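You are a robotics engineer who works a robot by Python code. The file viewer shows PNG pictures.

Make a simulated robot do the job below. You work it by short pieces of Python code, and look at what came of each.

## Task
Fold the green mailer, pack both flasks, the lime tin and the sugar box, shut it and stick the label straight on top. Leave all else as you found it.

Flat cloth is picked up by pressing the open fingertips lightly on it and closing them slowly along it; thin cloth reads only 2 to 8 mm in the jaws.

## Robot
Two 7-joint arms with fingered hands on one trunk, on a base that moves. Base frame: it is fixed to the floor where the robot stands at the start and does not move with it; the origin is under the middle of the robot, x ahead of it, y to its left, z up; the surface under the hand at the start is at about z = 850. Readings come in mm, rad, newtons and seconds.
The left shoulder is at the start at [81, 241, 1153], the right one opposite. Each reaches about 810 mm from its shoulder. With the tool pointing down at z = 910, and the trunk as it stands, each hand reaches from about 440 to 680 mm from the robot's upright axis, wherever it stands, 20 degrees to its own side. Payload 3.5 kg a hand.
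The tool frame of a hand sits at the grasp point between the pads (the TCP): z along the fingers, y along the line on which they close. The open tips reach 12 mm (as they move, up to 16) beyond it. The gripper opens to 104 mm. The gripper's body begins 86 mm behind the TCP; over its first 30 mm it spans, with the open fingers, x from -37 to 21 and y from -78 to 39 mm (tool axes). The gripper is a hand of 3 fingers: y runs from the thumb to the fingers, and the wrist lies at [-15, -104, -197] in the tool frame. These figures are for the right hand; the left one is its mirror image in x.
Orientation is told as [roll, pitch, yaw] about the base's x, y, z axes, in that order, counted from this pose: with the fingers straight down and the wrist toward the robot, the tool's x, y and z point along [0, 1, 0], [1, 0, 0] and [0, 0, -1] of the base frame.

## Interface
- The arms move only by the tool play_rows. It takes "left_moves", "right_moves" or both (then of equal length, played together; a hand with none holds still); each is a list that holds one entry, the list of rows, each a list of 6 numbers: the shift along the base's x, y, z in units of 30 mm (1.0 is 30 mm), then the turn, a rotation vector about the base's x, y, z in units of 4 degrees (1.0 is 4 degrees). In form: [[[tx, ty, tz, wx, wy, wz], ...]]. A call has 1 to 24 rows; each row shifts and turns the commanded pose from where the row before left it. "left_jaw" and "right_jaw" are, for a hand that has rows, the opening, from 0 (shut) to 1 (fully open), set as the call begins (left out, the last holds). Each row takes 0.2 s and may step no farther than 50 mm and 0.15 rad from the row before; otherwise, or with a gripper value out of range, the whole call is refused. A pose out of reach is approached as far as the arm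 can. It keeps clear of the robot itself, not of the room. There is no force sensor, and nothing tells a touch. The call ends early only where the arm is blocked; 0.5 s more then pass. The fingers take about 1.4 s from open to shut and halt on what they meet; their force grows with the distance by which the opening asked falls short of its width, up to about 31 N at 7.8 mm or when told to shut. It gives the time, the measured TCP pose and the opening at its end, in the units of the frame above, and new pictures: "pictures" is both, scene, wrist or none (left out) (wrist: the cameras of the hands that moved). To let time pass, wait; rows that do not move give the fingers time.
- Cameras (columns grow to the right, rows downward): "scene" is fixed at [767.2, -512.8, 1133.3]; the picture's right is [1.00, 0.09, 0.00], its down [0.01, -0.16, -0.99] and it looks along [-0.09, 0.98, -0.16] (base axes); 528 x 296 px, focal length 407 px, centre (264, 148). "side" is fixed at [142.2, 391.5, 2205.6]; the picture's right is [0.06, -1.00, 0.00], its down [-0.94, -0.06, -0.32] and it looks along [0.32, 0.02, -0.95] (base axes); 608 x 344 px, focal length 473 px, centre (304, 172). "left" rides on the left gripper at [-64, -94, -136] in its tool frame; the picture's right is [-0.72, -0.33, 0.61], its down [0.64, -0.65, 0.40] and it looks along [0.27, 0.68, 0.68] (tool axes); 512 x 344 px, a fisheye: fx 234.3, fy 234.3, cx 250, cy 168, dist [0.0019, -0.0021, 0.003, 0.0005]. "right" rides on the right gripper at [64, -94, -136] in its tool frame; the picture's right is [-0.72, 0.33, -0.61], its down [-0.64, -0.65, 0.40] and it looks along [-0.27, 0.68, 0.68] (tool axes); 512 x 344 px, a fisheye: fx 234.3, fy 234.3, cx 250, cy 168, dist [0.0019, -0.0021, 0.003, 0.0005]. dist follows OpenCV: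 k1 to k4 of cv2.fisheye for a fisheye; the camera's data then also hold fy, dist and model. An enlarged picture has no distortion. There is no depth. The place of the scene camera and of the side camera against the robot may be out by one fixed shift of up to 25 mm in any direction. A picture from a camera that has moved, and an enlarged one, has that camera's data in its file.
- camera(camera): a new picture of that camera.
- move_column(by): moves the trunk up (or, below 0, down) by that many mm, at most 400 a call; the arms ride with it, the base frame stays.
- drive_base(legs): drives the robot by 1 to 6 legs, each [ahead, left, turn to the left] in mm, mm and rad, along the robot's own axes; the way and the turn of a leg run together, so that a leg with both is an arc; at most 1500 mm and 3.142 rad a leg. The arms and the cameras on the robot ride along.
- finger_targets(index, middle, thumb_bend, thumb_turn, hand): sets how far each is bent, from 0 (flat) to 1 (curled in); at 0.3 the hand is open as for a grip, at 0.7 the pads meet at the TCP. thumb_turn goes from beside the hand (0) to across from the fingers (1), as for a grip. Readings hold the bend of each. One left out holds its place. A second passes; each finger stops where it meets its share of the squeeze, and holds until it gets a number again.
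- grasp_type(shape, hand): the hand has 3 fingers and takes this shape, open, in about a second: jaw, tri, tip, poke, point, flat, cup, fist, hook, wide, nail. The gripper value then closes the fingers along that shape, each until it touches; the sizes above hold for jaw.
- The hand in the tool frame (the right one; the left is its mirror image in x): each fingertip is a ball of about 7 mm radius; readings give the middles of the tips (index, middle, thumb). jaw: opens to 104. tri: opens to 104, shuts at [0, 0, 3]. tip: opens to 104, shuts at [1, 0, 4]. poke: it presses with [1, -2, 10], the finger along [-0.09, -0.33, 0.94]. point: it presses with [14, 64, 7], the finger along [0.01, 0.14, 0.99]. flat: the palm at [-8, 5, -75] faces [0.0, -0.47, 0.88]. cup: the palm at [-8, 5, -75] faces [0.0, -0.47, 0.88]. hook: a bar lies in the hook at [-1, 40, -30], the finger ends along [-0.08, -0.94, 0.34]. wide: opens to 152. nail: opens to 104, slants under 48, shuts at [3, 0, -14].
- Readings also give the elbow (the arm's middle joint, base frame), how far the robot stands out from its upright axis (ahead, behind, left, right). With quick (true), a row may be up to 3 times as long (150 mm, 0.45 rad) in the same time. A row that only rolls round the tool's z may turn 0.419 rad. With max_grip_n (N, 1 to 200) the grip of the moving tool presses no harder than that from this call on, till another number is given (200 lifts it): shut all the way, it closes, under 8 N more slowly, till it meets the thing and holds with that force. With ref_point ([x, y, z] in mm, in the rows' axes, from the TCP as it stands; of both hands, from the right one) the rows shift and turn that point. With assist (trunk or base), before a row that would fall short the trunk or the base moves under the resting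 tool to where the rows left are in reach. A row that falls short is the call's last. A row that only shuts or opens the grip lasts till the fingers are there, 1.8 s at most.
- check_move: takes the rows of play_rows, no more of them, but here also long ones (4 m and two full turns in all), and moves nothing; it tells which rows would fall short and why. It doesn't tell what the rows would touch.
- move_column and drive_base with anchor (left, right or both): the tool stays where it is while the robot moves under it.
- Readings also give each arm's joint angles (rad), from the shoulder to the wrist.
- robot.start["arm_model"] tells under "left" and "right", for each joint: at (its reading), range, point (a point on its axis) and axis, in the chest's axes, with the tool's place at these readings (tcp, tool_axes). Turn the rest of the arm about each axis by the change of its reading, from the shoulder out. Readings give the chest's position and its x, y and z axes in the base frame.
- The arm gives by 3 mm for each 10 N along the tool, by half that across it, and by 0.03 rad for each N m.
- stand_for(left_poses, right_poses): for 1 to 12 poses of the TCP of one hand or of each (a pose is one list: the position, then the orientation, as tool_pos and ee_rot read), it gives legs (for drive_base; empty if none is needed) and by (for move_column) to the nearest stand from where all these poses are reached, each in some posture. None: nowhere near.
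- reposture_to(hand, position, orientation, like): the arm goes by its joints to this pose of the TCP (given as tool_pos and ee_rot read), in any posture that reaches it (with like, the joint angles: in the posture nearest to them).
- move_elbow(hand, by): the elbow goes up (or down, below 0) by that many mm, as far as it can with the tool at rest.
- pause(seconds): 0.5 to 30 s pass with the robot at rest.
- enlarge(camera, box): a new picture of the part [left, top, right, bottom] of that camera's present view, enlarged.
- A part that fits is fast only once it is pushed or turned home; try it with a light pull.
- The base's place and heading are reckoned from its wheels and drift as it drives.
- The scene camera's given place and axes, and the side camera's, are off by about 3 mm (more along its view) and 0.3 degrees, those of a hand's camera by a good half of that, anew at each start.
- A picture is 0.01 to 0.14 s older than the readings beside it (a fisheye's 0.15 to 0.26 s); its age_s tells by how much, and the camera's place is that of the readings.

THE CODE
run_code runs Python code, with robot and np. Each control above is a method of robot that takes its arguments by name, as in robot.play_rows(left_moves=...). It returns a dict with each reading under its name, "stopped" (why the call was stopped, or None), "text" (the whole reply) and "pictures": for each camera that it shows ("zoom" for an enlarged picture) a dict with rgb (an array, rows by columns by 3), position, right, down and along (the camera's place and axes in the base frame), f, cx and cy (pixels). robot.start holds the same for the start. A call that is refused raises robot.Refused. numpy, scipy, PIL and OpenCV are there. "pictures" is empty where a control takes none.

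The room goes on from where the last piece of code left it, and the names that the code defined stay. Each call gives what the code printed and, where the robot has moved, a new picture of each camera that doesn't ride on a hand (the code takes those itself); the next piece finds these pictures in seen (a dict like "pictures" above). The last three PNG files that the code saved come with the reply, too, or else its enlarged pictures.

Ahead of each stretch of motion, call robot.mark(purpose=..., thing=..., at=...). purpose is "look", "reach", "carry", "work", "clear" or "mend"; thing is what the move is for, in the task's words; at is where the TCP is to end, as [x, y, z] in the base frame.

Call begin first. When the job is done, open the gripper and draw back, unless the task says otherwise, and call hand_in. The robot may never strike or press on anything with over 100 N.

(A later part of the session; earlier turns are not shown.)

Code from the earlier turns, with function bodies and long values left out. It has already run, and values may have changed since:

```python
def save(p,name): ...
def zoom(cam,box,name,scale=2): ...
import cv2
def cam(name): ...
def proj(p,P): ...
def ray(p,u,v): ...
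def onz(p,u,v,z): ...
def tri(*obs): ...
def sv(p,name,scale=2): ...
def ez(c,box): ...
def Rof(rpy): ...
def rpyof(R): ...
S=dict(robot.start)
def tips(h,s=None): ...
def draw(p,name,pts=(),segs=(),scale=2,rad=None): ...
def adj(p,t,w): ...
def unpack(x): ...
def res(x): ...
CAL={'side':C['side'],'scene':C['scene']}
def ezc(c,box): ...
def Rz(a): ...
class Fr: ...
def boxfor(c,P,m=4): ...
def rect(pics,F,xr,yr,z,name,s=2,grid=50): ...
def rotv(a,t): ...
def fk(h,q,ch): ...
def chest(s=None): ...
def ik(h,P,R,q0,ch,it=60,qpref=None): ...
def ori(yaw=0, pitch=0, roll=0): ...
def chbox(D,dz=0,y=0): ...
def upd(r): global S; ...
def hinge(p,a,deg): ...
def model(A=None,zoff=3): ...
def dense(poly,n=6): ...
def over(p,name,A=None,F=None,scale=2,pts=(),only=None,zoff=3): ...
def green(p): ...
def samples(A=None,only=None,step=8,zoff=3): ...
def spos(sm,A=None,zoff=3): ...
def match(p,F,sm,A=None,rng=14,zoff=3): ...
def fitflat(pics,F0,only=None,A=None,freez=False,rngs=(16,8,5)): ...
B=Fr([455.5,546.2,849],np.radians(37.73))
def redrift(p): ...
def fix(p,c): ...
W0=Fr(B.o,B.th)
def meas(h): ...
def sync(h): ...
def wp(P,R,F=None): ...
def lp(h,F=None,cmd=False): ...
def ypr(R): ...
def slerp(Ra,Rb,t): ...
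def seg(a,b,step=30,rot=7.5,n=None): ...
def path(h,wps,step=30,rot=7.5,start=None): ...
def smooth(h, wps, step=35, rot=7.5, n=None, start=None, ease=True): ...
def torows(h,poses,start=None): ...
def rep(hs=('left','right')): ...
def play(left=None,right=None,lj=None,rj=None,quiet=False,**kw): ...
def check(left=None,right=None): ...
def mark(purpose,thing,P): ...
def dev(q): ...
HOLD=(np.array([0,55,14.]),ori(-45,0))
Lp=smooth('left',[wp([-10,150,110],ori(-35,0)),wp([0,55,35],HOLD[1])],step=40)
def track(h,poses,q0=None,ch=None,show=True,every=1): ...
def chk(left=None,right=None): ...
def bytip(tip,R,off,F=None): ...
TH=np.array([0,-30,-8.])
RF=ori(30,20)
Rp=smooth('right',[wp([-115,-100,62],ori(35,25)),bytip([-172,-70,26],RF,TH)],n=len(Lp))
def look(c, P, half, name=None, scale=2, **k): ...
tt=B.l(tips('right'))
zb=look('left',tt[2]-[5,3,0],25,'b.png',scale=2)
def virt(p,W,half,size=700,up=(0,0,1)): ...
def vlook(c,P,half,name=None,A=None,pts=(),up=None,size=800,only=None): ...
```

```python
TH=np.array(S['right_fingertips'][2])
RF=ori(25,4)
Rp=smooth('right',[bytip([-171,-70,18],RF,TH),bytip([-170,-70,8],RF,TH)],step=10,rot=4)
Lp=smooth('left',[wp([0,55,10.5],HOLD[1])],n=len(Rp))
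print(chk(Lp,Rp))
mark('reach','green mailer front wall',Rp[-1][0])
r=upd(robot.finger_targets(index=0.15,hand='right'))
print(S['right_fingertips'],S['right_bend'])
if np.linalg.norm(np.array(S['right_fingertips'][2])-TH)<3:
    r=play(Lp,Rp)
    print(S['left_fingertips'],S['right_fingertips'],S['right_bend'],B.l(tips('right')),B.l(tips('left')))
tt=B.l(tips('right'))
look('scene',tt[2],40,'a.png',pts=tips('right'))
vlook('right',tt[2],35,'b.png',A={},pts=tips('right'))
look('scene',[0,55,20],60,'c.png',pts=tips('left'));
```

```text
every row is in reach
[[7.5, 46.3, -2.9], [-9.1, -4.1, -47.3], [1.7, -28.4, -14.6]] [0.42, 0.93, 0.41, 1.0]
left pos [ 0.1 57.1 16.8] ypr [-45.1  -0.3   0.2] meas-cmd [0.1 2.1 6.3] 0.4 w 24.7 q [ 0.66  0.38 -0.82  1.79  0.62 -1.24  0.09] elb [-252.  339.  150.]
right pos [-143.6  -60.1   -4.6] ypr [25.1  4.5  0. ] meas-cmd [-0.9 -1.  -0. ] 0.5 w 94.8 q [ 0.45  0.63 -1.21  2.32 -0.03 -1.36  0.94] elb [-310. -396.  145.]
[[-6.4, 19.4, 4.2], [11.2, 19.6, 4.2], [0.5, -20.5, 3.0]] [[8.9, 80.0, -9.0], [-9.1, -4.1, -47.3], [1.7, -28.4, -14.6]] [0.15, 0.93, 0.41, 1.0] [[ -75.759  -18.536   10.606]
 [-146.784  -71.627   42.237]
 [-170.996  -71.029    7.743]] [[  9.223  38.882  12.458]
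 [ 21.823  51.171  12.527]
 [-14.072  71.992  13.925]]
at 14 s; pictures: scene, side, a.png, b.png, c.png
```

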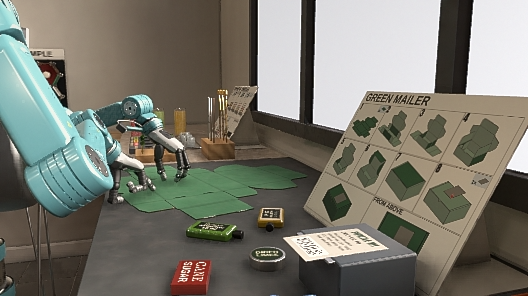

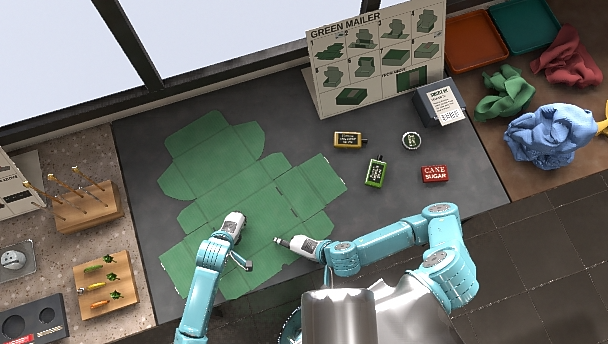

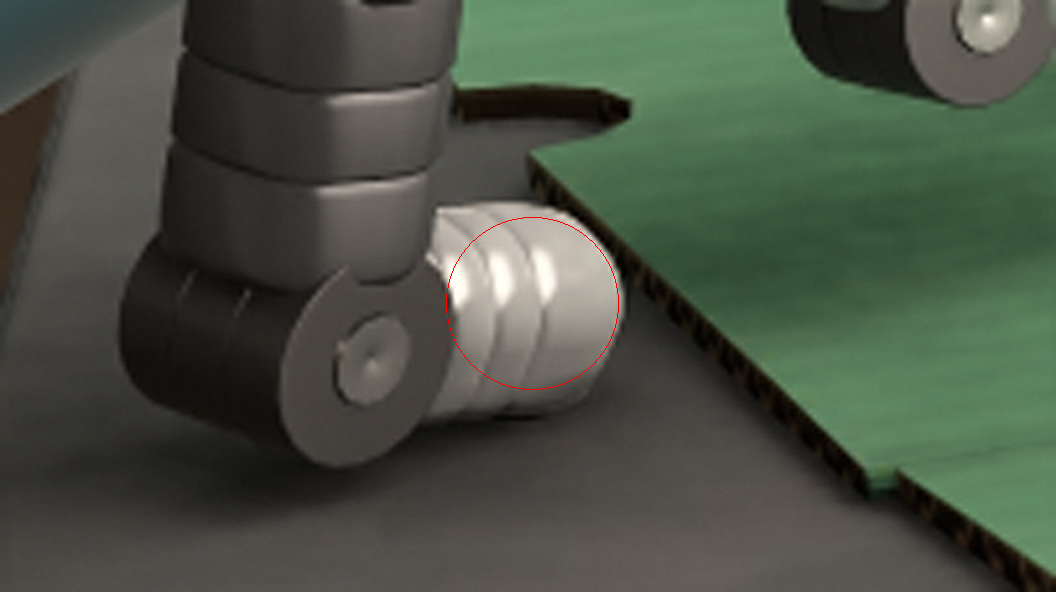

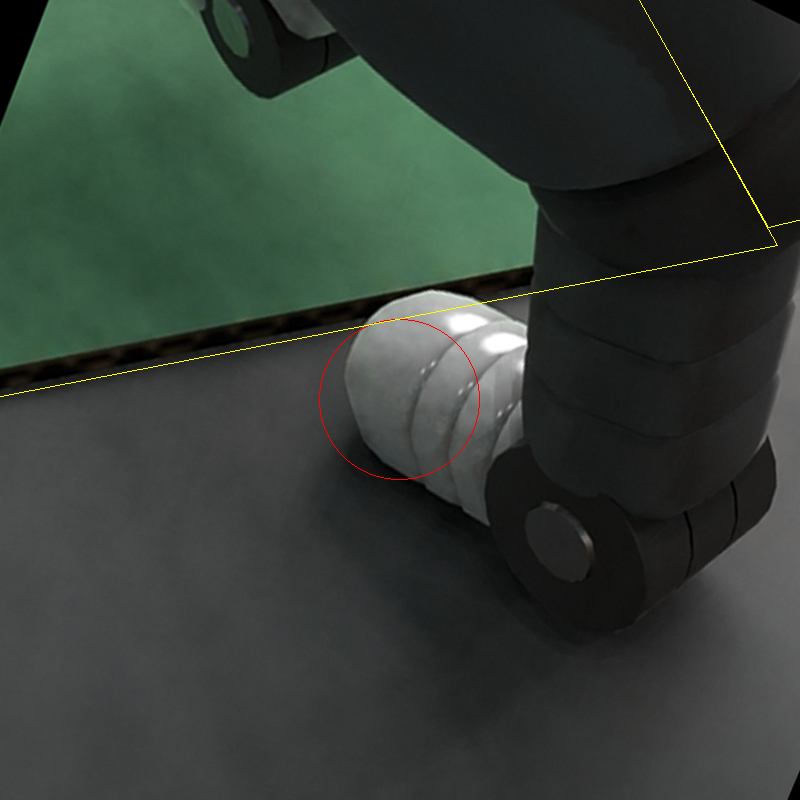

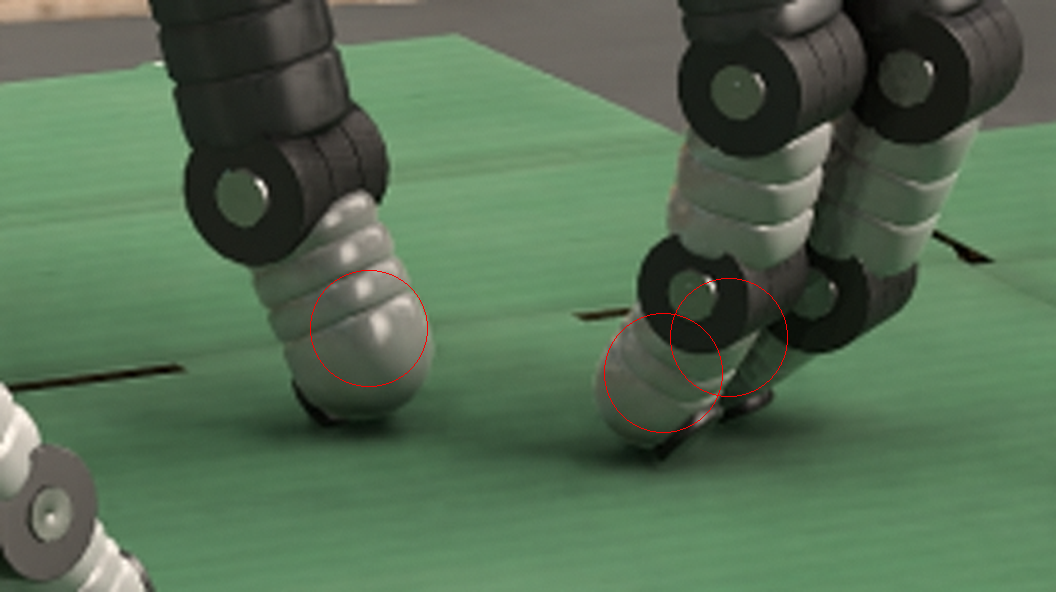

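```python
mark('work','green mailer front wall',bytip([-157,-70,6],RF,TH)[0])
r=upd(robot.finger_targets(index=0.0,hand='right'))
RF=ori(22,2)
r=play(right=path('right',[bytip([-167,-70,5.5],RF,TH),bytip([-158,-70,5.5],RF,TH)],step=3.5))
print(S['right_fingertips'],S['right_bend'],B.l(tips('right')))
tt=B.l(tips('right'))
look('scene',tt[2],40,'a.png',pts=tips('right'))
vlook('right',tt[2],35,'b.png',A={},pts=tips('right'))
vlook('left',tt[2],35,'c.png',A={},pts=tips('right'));
```

```text
right pos [-132.3  -59.4   -5.6] ypr [22.3  1.8  0. ] meas-cmd [-1.8  1.3  2.5] 0.4 w 111.8 q [ 0.49  0.6  -1.19  2.28  0.04 -1.42  0.96] elb [-300. -383.  146.]
[[11.4, 95.7, -24.8], [-9.1, -4.1, -47.3], [1.4, -29.9, -14.6]] [0.01, 0.93, 0.4, 1.0] [[ -48.923  -12.875   22.249]
 [-134.083  -69.989   41.545]
 [-160.957  -69.67     8.036]]
at 17 s; pictures: scene, side, a.png, b.png, c.png
```

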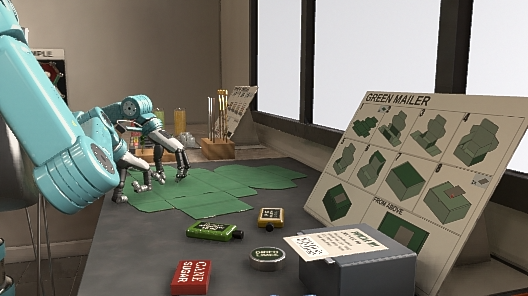

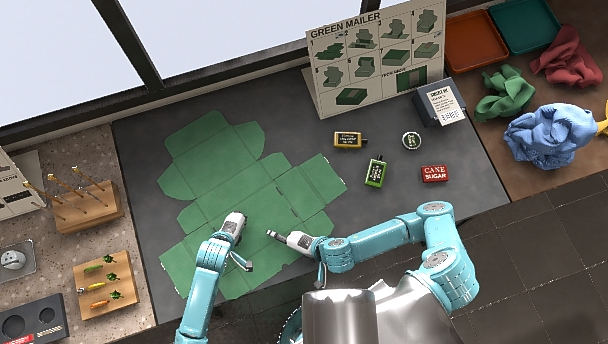

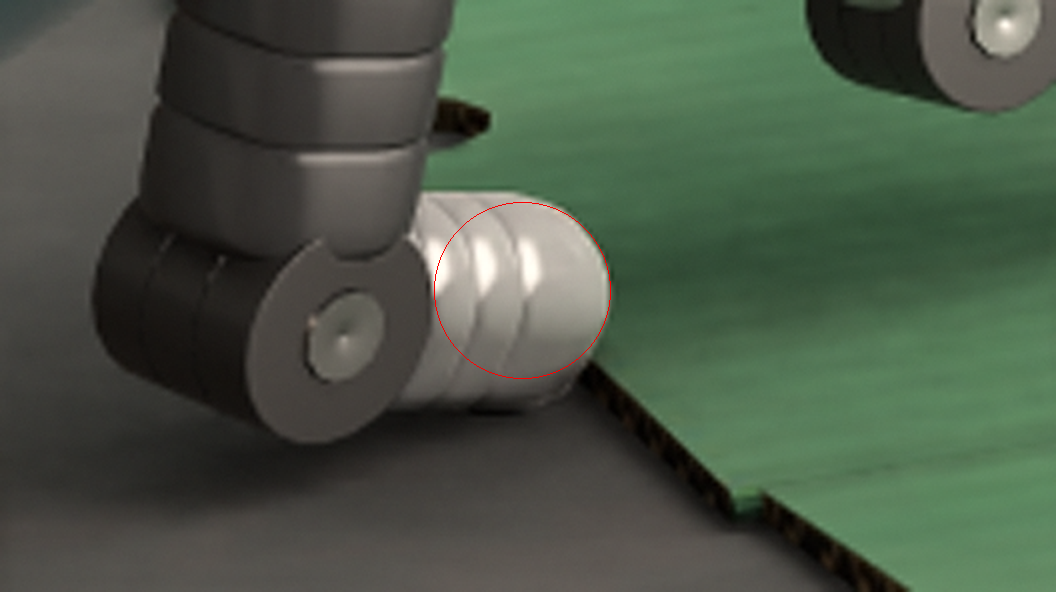

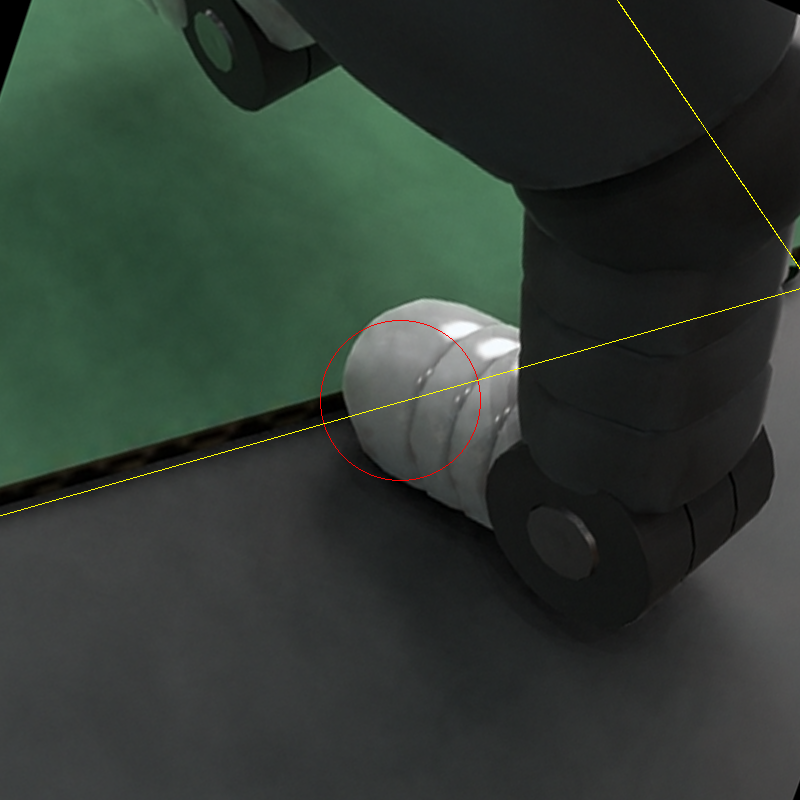

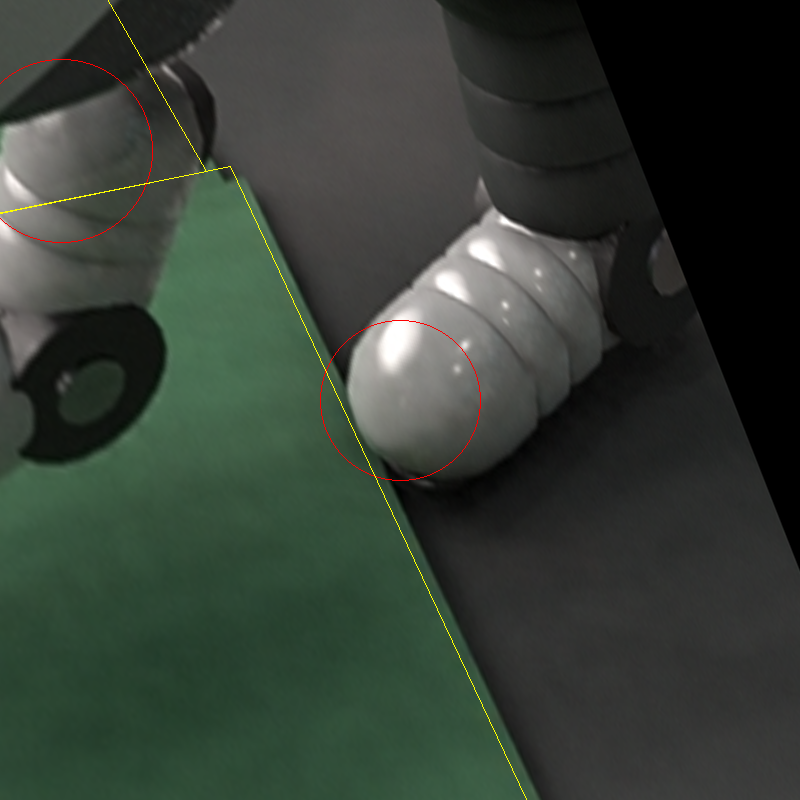

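```python
def arcF(phi,r,n,y=-70):
    # point at radius r along the front wall at angle phi, n to its inner side
    a=np.radians(phi); return np.array([-76.5-r*np.cos(a)+n*np.sin(a),y,1.5+r*np.sin(a)+n*np.cos(a)])
wps=[bytip([-155,-70,6.5],RF,TH),bytip([-153.5,-70,7.5],RF,TH)]+[bytip(arcF(p,77,6),RF,TH) for p in(2,4,7,10,13)]
mark('work','green mailer front wall',wps[-1][0])
r=play(right=wps)
print(S['right_fingertips'],S['right_bend'],B.l(tips('right')))
tt=B.l(tips('right'))
look('scene',tt[2],70,'a.png',pts=tips('right'))
vlook('right',tt[2],50,'b.png',A={},pts=tips('right'))
vlook('left',tt[2],50,'c.png',A={},pts=tips('right'));
```

```text
right pos [-122.6  -60.7   11.5] ypr [22.4  2.  -0.1] meas-cmd [0.2 0.1 0.4] 0.4 w 111.4 q [ 0.52  0.59 -1.16  2.3   0.08 -1.46  0.94] elb [-289. -383.  147.]
[[11.4, 95.7, -24.8], [-9.1, -4.1, -47.3], [1.4, -29.9, -14.6]] [0.01, 0.93, 0.4, 1.0] [[ -39.33   -13.941   39.611]
 [-124.447  -71.206   58.646]
 [-151.203  -70.963   25.042]]
at 19 s; pictures: scene, side, a.png, b.png, c.png
```

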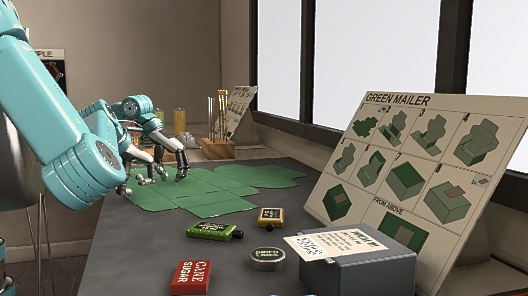

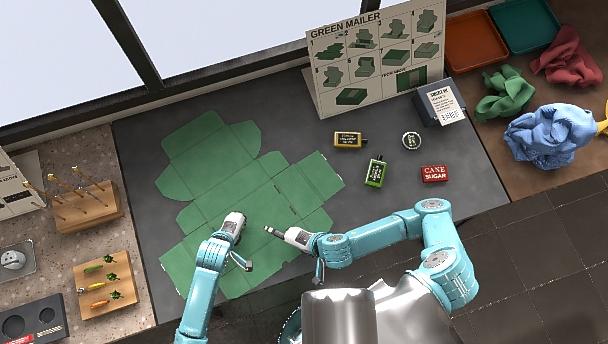

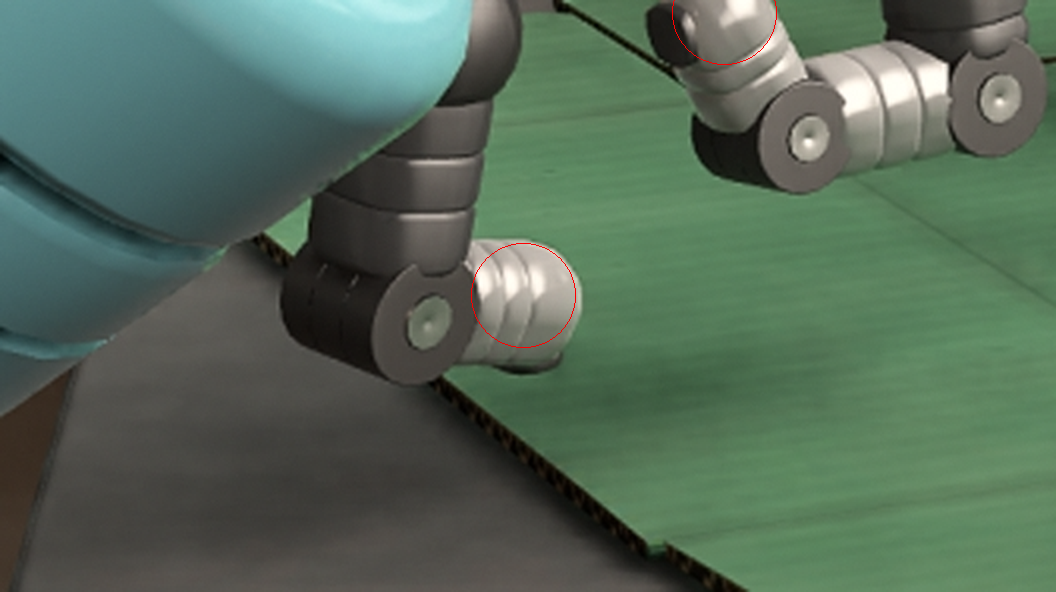

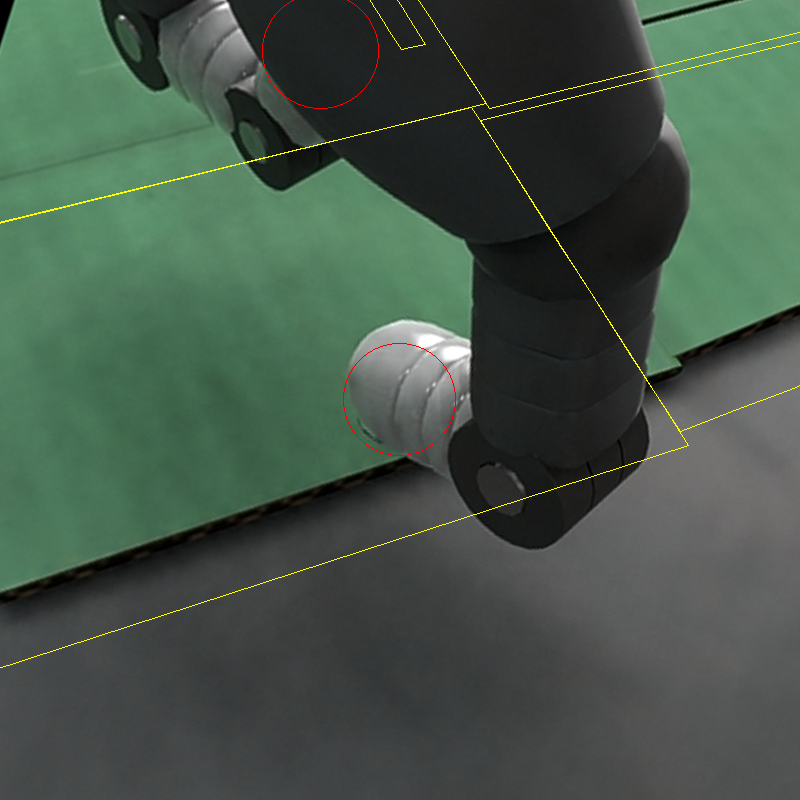

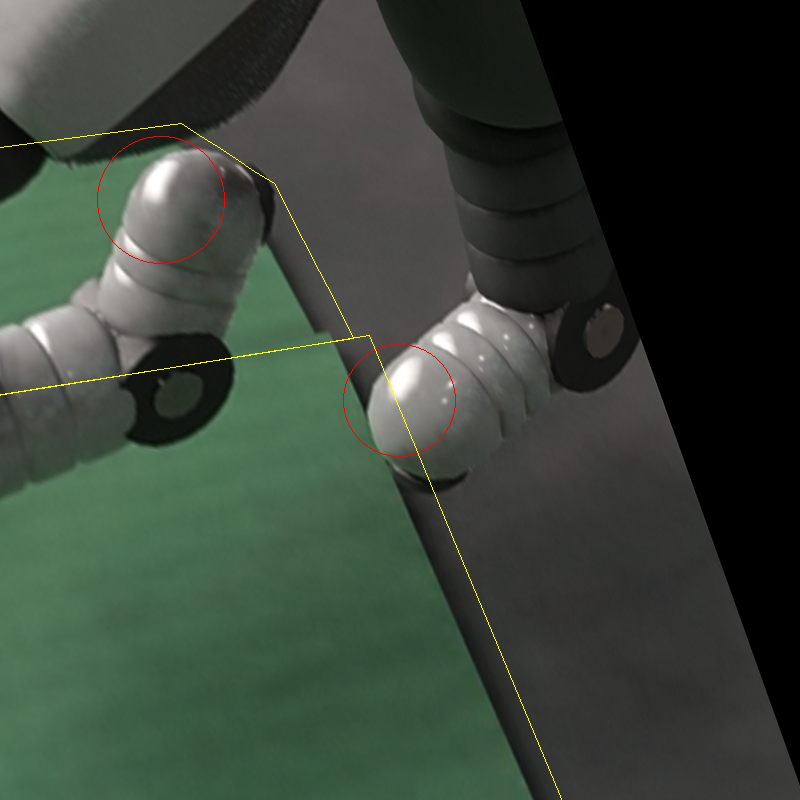

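```python
def sidepics(): return [ezc('side',[140,100,300,190]),ezc('side',[240,130,380,260]),ezc('side',[140,200,300,310])]
pS=sidepics()
F1=fitflat(pS,B,rngs=(30,16,8,5))
print(W0.l(F1.o),np.degrees(F1.th-W0.th))
B=F1
zz=ezc('scene',[100,150,320,230]); over(zz,'a.png',A={}); sv(zz,'b.png')
over(pS[1],'c.png',A={})
rep()
```

```text
fit [459.6 549.4 849. ] 39.38 n [82, 74, 74] med 0.42
[ 5.18  -0.001  0.   ] 1.6546308298527315
left pos [-3.1 56.3 16.7] ypr [-46.7   0.1   0.2] meas-cmd [0.5 1.1 6.2] 0.3 w 25.4 q [ 0.65  0.38 -0.82  1.8   0.62 -1.23  0.09] elb [-247.  346.  152.]
right pos [-129.4  -57.    11.5] ypr [20.8  2.  -0.1] meas-cmd [0.2 0.1 0.4] 0.4 w 111.4 q [ 0.52  0.59 -1.16  2.3   0.08 -1.46  0.94] elb [-305. -374.  147.]
at 19 s; pictures: a.png, b.png, c.png
```

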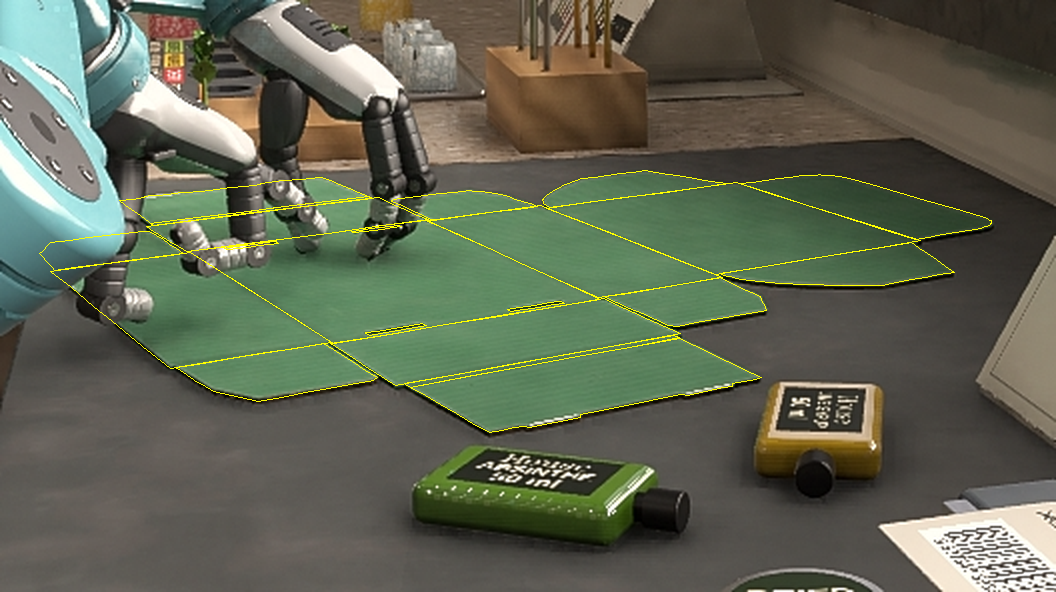

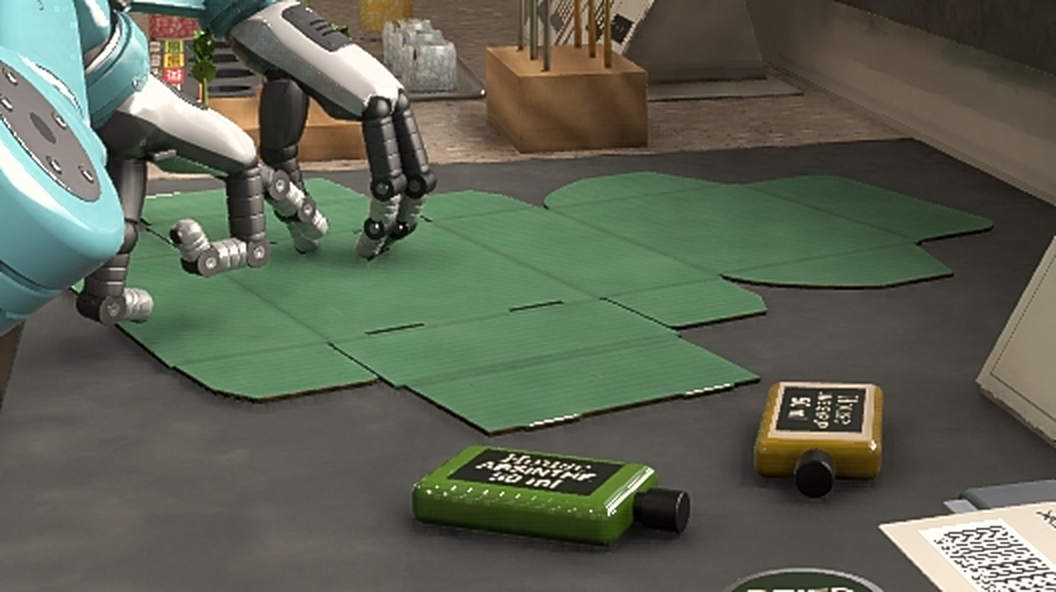

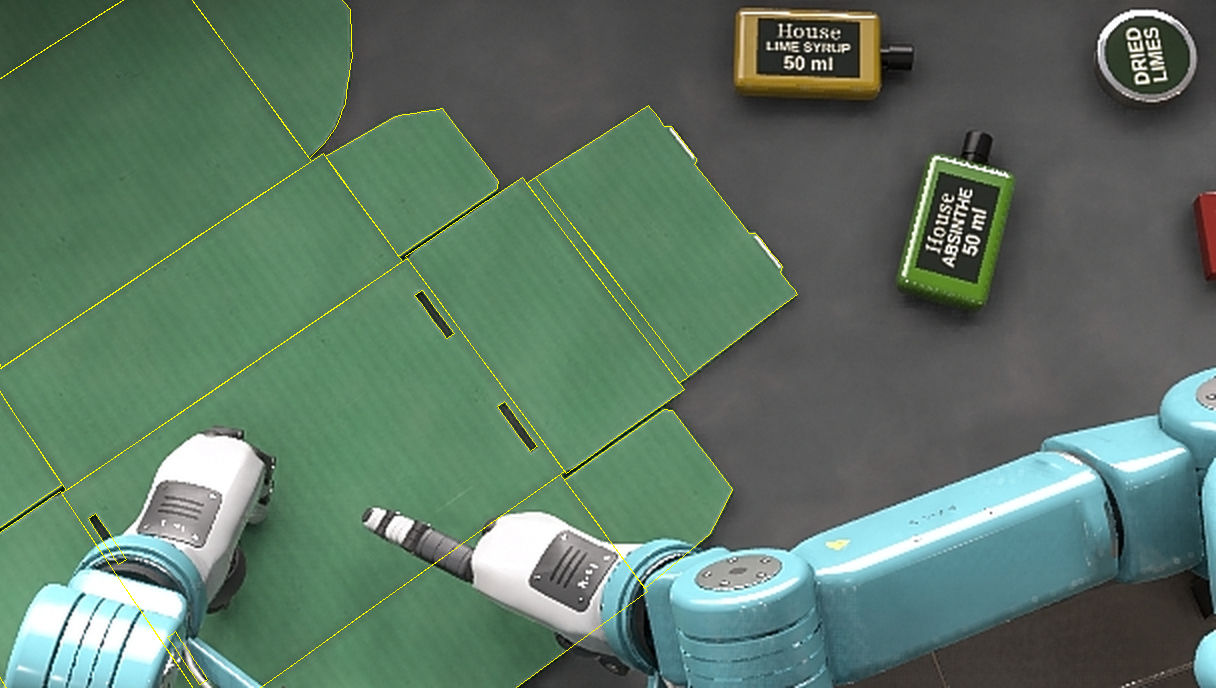

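```python
TH=np.array([0.1,-59,1.5])
RF=ori(12,10)
HOLD=(np.array([8,54,6.5]),ori(-60,0))
Lp=path('left',[wp([2,55,24],ori(-52,0),),wp([8,54,24],HOLD[1])],step=6,rot=3)
Lp+=[Lp[-1]]*(6-len(Lp))+seg(Lp[-1],wp(*HOLD),n=4)
Rp=smooth('right',[bytip([-168,-50,32],ori(18,8),TH),bytip([-171,-35,22],RF,TH),bytip([-170,-35,5.5],RF,TH)],n=len(Lp))
print(len(Lp),chk(Lp,Rp))
mark('mend','green mailer front wall',Rp[-1][0])
r=play(Lp,Rp,lj=1,rj=1)
print(S['left_fingertips'],S['right_fingertips'],S['right_bend'],B.l(tips('right')),B.l(tips('left')))
F1=fitflat(sidepics(),B,rngs=(16,8,5)); print(B.l(F1.o),np.degrees(F1.th-B.th))
tt=B.l(tips('right'))
look('scene',tt[2],40,'a.png',pts=tips('right'))
vlook('right',tt[2],35,'b.png',A={},pts=tips('right'))
look('scene',[8,54,20],100,'c.png',pts=tips('left'));
```

```text
10 every row is in reach
left pos [ 8.3 52.8 13. ] ypr [-59.8   1.4   0.6] meas-cmd [ 0.3 -1.2  6.5] 1.5 w 97.8 q [ 0.72  0.39 -0.83  1.67  0.84 -1.15 -0.21] elb [-229.  347.  164.]
right pos [-114.1  -21.7   19.7] ypr [12.4  9.7  0. ] meas-cmd [-0.7  1.4  2.5] 0.5 w 98.5 q [ 0.49  0.43 -1.23  2.23 -0.19 -1.54  1.06] elb [-304. -331.  126.]
[[-5.5, 58.0, 2.7], [10.9, 57.5, 4.2], [-0.2, -59.0, 1.7]] [[0.3, 58.6, 2.0], [-9.1, -4.1, -47.3], [-0.4, -59.1, 2.5]] [0.31, 0.93, 0.33, 0.97] [[ -57.403   -8.933   27.585]
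 [-123.844  -33.178   65.637]
 [-170.482  -34.534    7.295]] [[ 32.761  -0.092  11.638]
 [ 46.718   8.559  10.29 ]
 [-21.446 103.719   9.883]]
fit [459.6 549.4 849. ] 39.38 n [82, 72, 68] med 0.42
[-0.009  0.023  0.   ] -0.005222613942845113
at 24 s; pictures: scene, side, a.png, b.png, c.png
```

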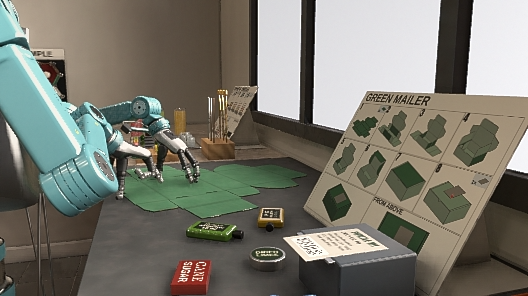

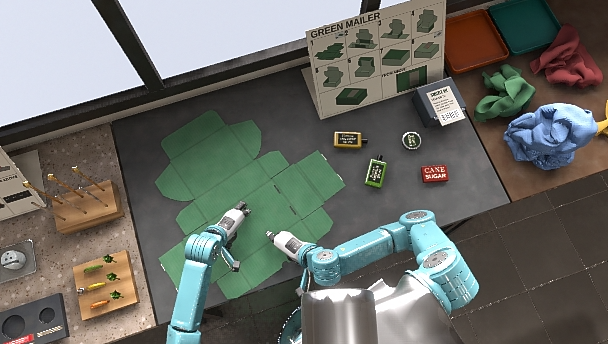

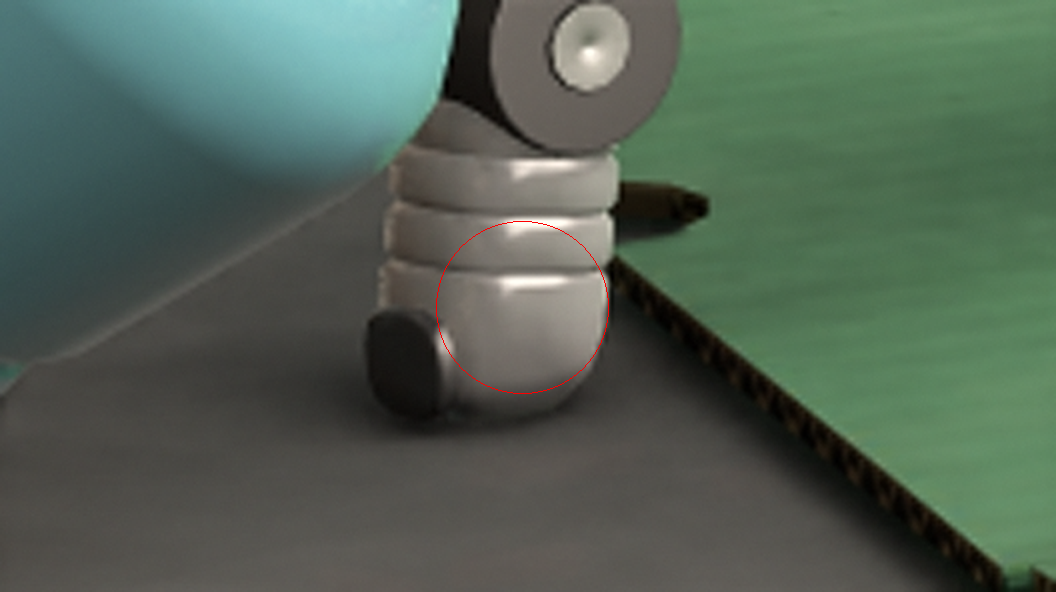

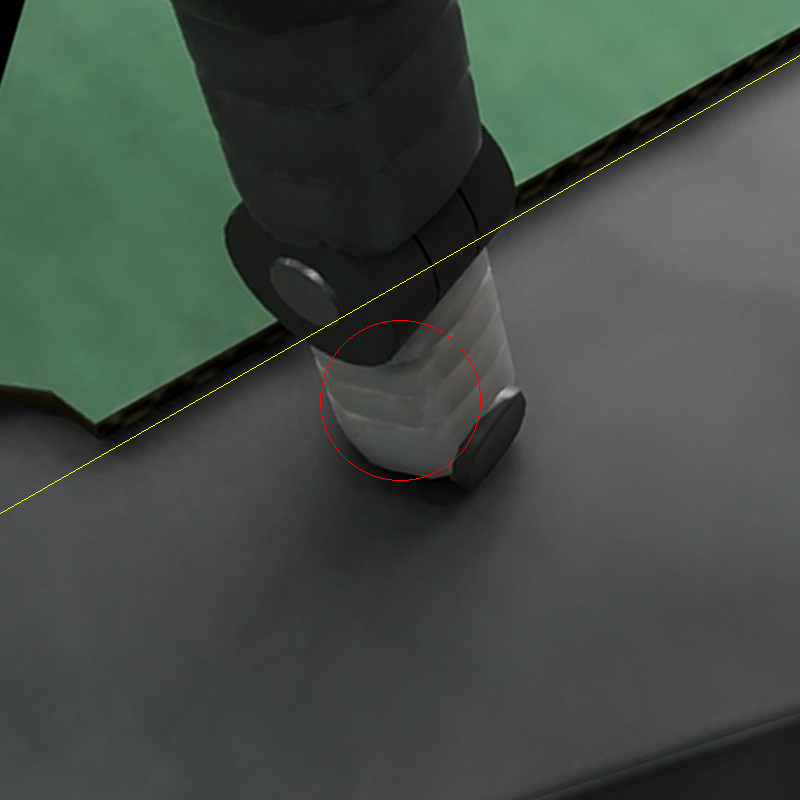

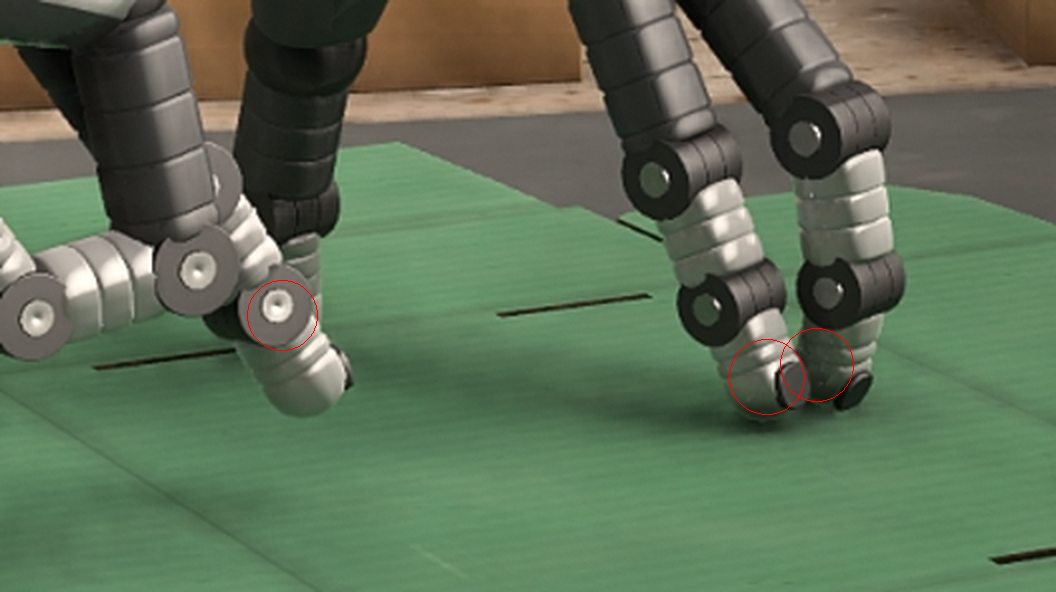

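```python
TH=np.array(S['right_fingertips'][2])
Rp=path('right',[bytip([-164,-35,6],RF,TH),bytip([-152,-35,6],RF,TH)],step=4)
mark('work','green mailer front wall',Rp[-1][0])
r=play([wp([8,54,4.5],HOLD[1])],Rp)
print(S['left_fingertips'],S['right_fingertips'],S['right_bend'],B.l(tips('right')),B.l(tips('left')))
F1=fitflat(sidepics(),B,rngs=(16,8,5)); print(B.l(F1.o),np.degrees(F1.th-B.th))
tt=B.l(tips('right'))
look('scene',tt[2],40,'a.png',pts=tips('right'))
vlook('left',tt[2],35,'b.png',A={},pts=tips('right'));
```

```text
left pos [ 8.6 52.5 12.8] ypr [-59.8   1.4   0.6] meas-cmd [ 0.6 -1.5  8.3] 1.5 w 95.2 q [ 0.72  0.39 -0.83  1.67  0.84 -1.15 -0.22] elb [-229.  347.  164.]
right pos [-97.8 -22.3  19.1] ypr [12.2  9.6  0. ] meas-cmd [-2.2  0.3  0.4] 0.5 w 98.5 q [ 0.52  0.43 -1.2   2.2  -0.15 -1.51  1.04] elb [-299. -327.  129.]
[[-5.5, 58.0, 2.7], [11.0, 60.3, 4.1], [-0.3, -57.0, 1.8]] [[0.3, 58.6, 2.0], [-9.1, -4.1, -47.3], [1.8, -63.8, -0.8]] [0.31, 0.93, 0.22, 0.97] [[ -41.02    -9.696   26.869]
 [-107.459  -33.727   65.06 ]
 [-159.747  -33.915    9.284]] [[ 33.086  -0.485  11.432]
 [ 48.535   5.799  10.269]
 [-20.201 101.545   9.629]]
fit [459.6 549.4 849. ] 39.37 n [82, 69, 66] med 0.4
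[0.004 0.004 0.   ] -0.012984136630266272
at 27 s; pictures: scene, side, a.png, b.png
```

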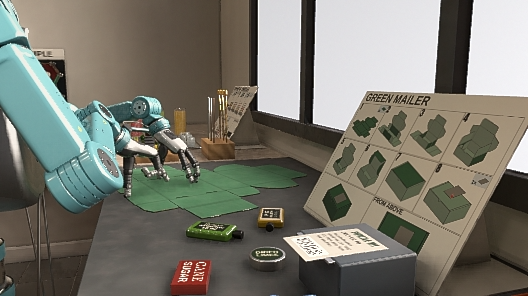

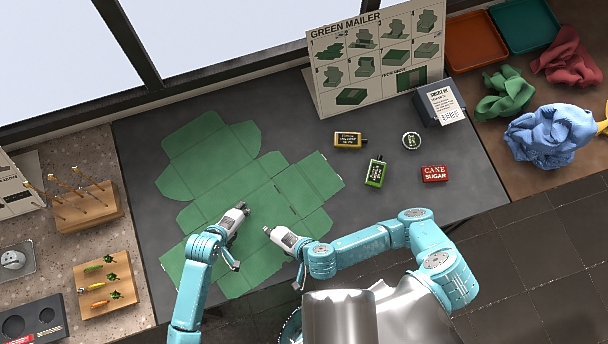

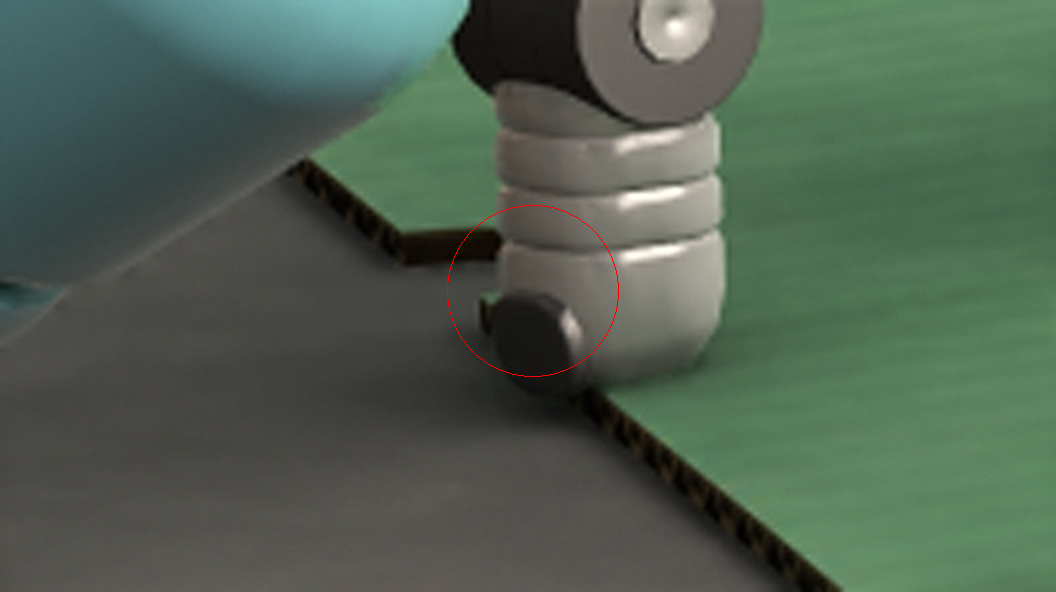

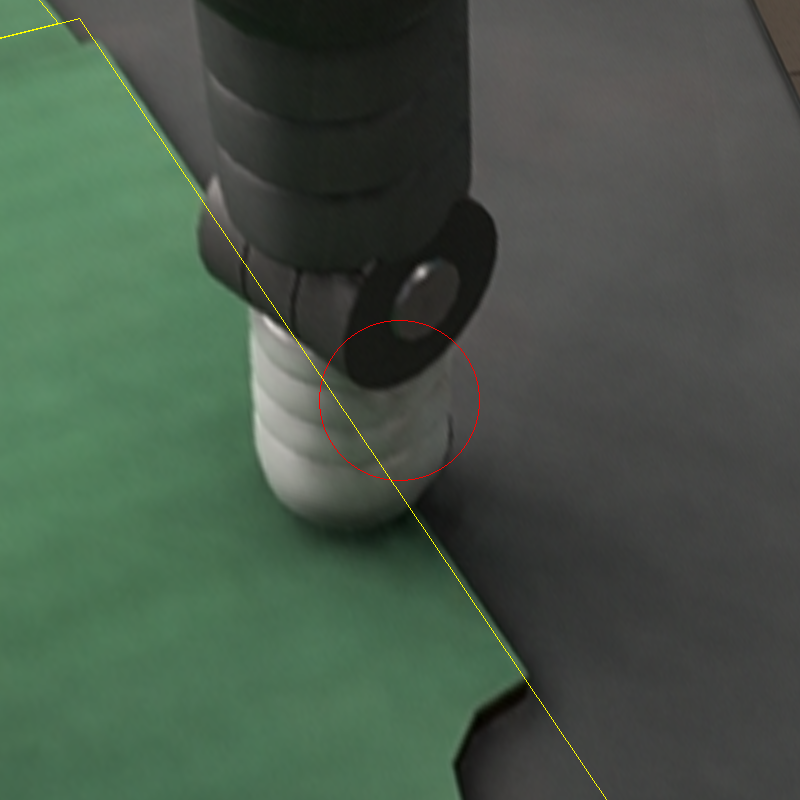

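```python
TH=np.array([1.7,-28.4,-14.6])
RF=ori(3,-8)
Rp=smooth('right',[wp([-108,-24,32],ori(10,8)),bytip([-172,-35,42],RF,TH)],step=12,rot=5)
Rp+= [Rp[-1]]*2
mark('mend','green mailer front wall',bytip([-170,-35,7],RF,TH)[0])
print(chk(right=Rp))
r=play(right=Rp,rj=0.42)
r=upd(robot.finger_targets(index=0.93,hand='right'))
print(S['right_fingertips'],S['right_bend'])
Rp=smooth('right',[bytip([-171,-35,14],RF,TH),bytip([-168,-35,7],RF,TH)],step=10)
r=play(right=Rp)
print(S['right_fingertips'],S['right_bend'],B.l(tips('right')))
tt=B.l(tips('right'))
look('scene',tt[2],40,'a.png',pts=tips('right'))
vlook('left',tt[2],25,'b.png',A={},pts=tips('right'))
vlook('right',tt[2],25,'c.png',A={},pts=tips('right'));
```

```text
every row is in reach
right pos [-146.3  -35.    20.8] ypr [ 3.1 -7.9 -0.1] meas-cmd [-0.5  0.4 -2.8] 0.2 w 42.5 q [ 0.49  0.32 -1.08  2.23  0.06 -1.87  1.06] elb [-300. -298.  119.]
[[5.1, -7.9, -36.8], [-9.1, -4.1, -47.3], [0.8, -29.9, -14.7]] [0.88, 0.93, 0.4, 1.0]
right pos [-143.7  -33.8   -8.8] ypr [ 3.1 -7.9  0. ] meas-cmd [-1.8  1.5  2.6] 0.1 w 19.4 q [ 0.45  0.34 -1.1   2.15  0.03 -1.75  1.07] elb [-309. -303.  117.]
[[4.6, -14.5, -44.7], [-9.1, -4.1, -47.3], [0.8, -29.9, -14.7]] [0.93, 0.93, 0.41, 1.0] [[-152.108  -29.633   37.47 ]
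 [-140.731  -42.742   38.614]
 [-171.257  -34.466    9.873]]
at 34 s; pictures: scene, side, a.png, b.png, c.png
```

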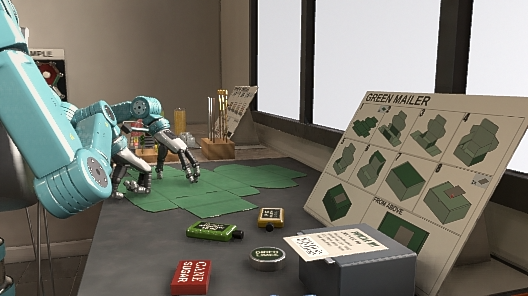

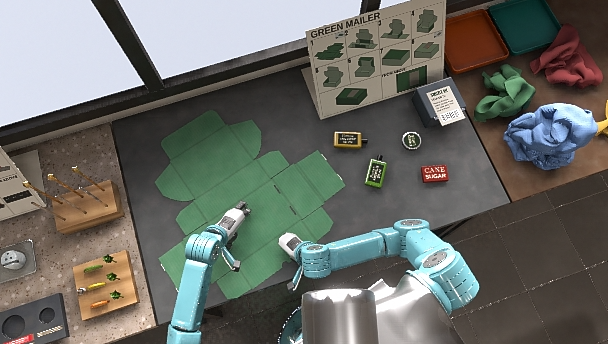

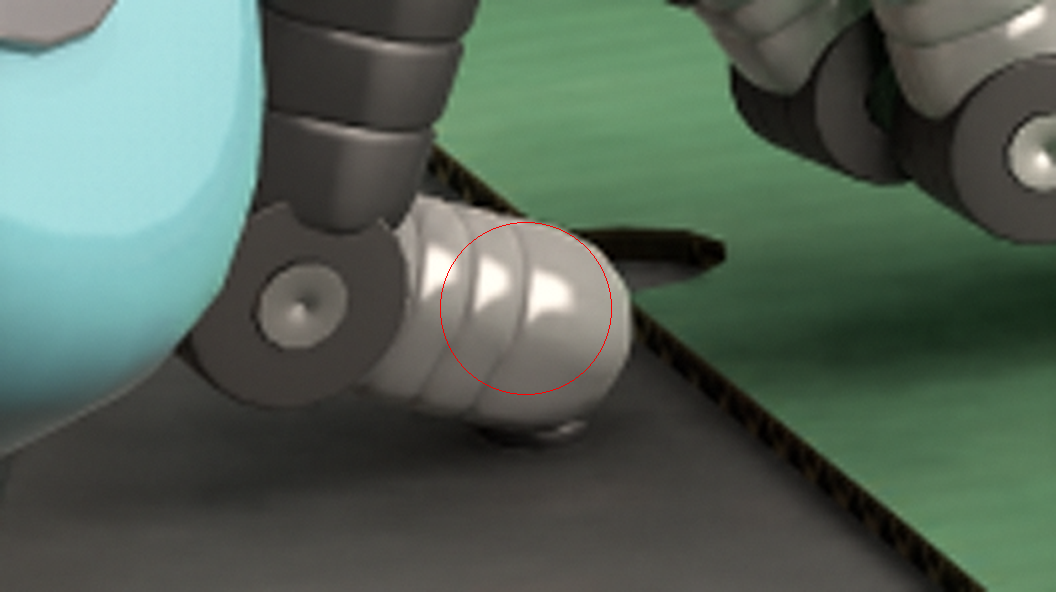

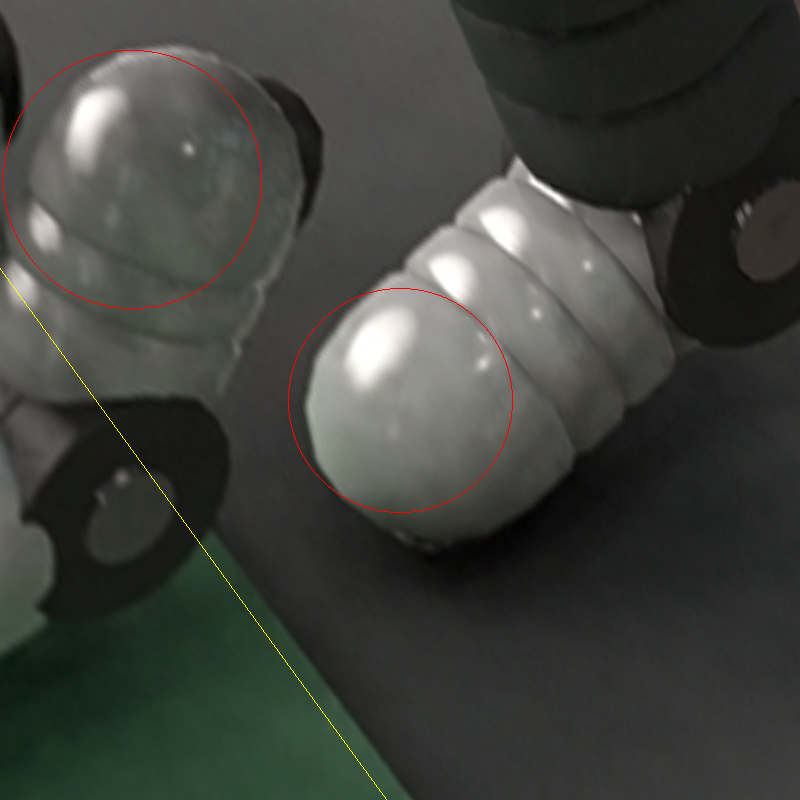

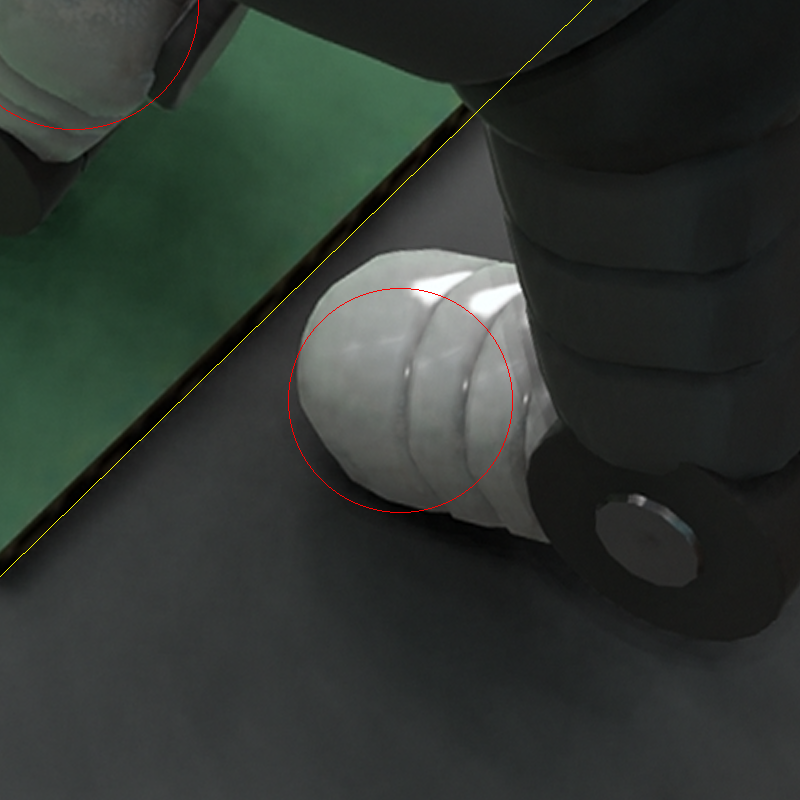

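```python
Rp=path('right',[bytip([-153,-35,7],RF,TH)],step=3)
mark('work','green mailer front wall',Rp[-1][0])
r=play(right=Rp)
print(S['right_fingertips'],S['right_bend'],B.l(tips('right'))); rep(['left'])
F1=fitflat(sidepics(),B,rngs=(16,8,5)); print(B.l(F1.o),np.degrees(F1.th-B.th))
tt=B.l(tips('right'))
look('scene',tt[2],40,'a.png',pts=tips('right'))
vlook('left',tt[2],25,'b.png',A={},pts=tips('right'))
vlook('right',tt[2],25,'c.png',A={},pts=tips('right'));
```

```text
right pos [-129.8  -34.7   -8.6] ypr [ 3.3 -8.2  0.2] meas-cmd [-2.9  0.6  2.8] 0.4 w 20.9 q [ 0.49  0.33 -1.09  2.12  0.07 -1.74  1.07] elb [-298. -303.  120.]
[[4.6, -14.5, -44.7], [-9.1, -4.1, -47.3], [0.8, -32.0, -13.7]] [0.93, 0.93, 0.39, 1.0] [[-138.011  -30.697   37.724]
 [-126.581  -43.768   38.774]
 [-159.502  -35.65     9.523]]
left pos [ 9.5 51.8 14. ] ypr [-59.7   1.4   0.7] meas-cmd [ 1.5 -2.2  9.5] 1.6 w 93.2 q [ 0.72  0.39 -0.83  1.66  0.84 -1.15 -0.21] elb [-227.  347.  164.]
fit [459.6 549.4 849. ] 39.39 n [82, 71, 69] med 0.4
[ 0.021 -0.016  0.   ] 0.0016545260037979207
at 37 s; pictures: scene, side, a.png, b.png, c.png
```

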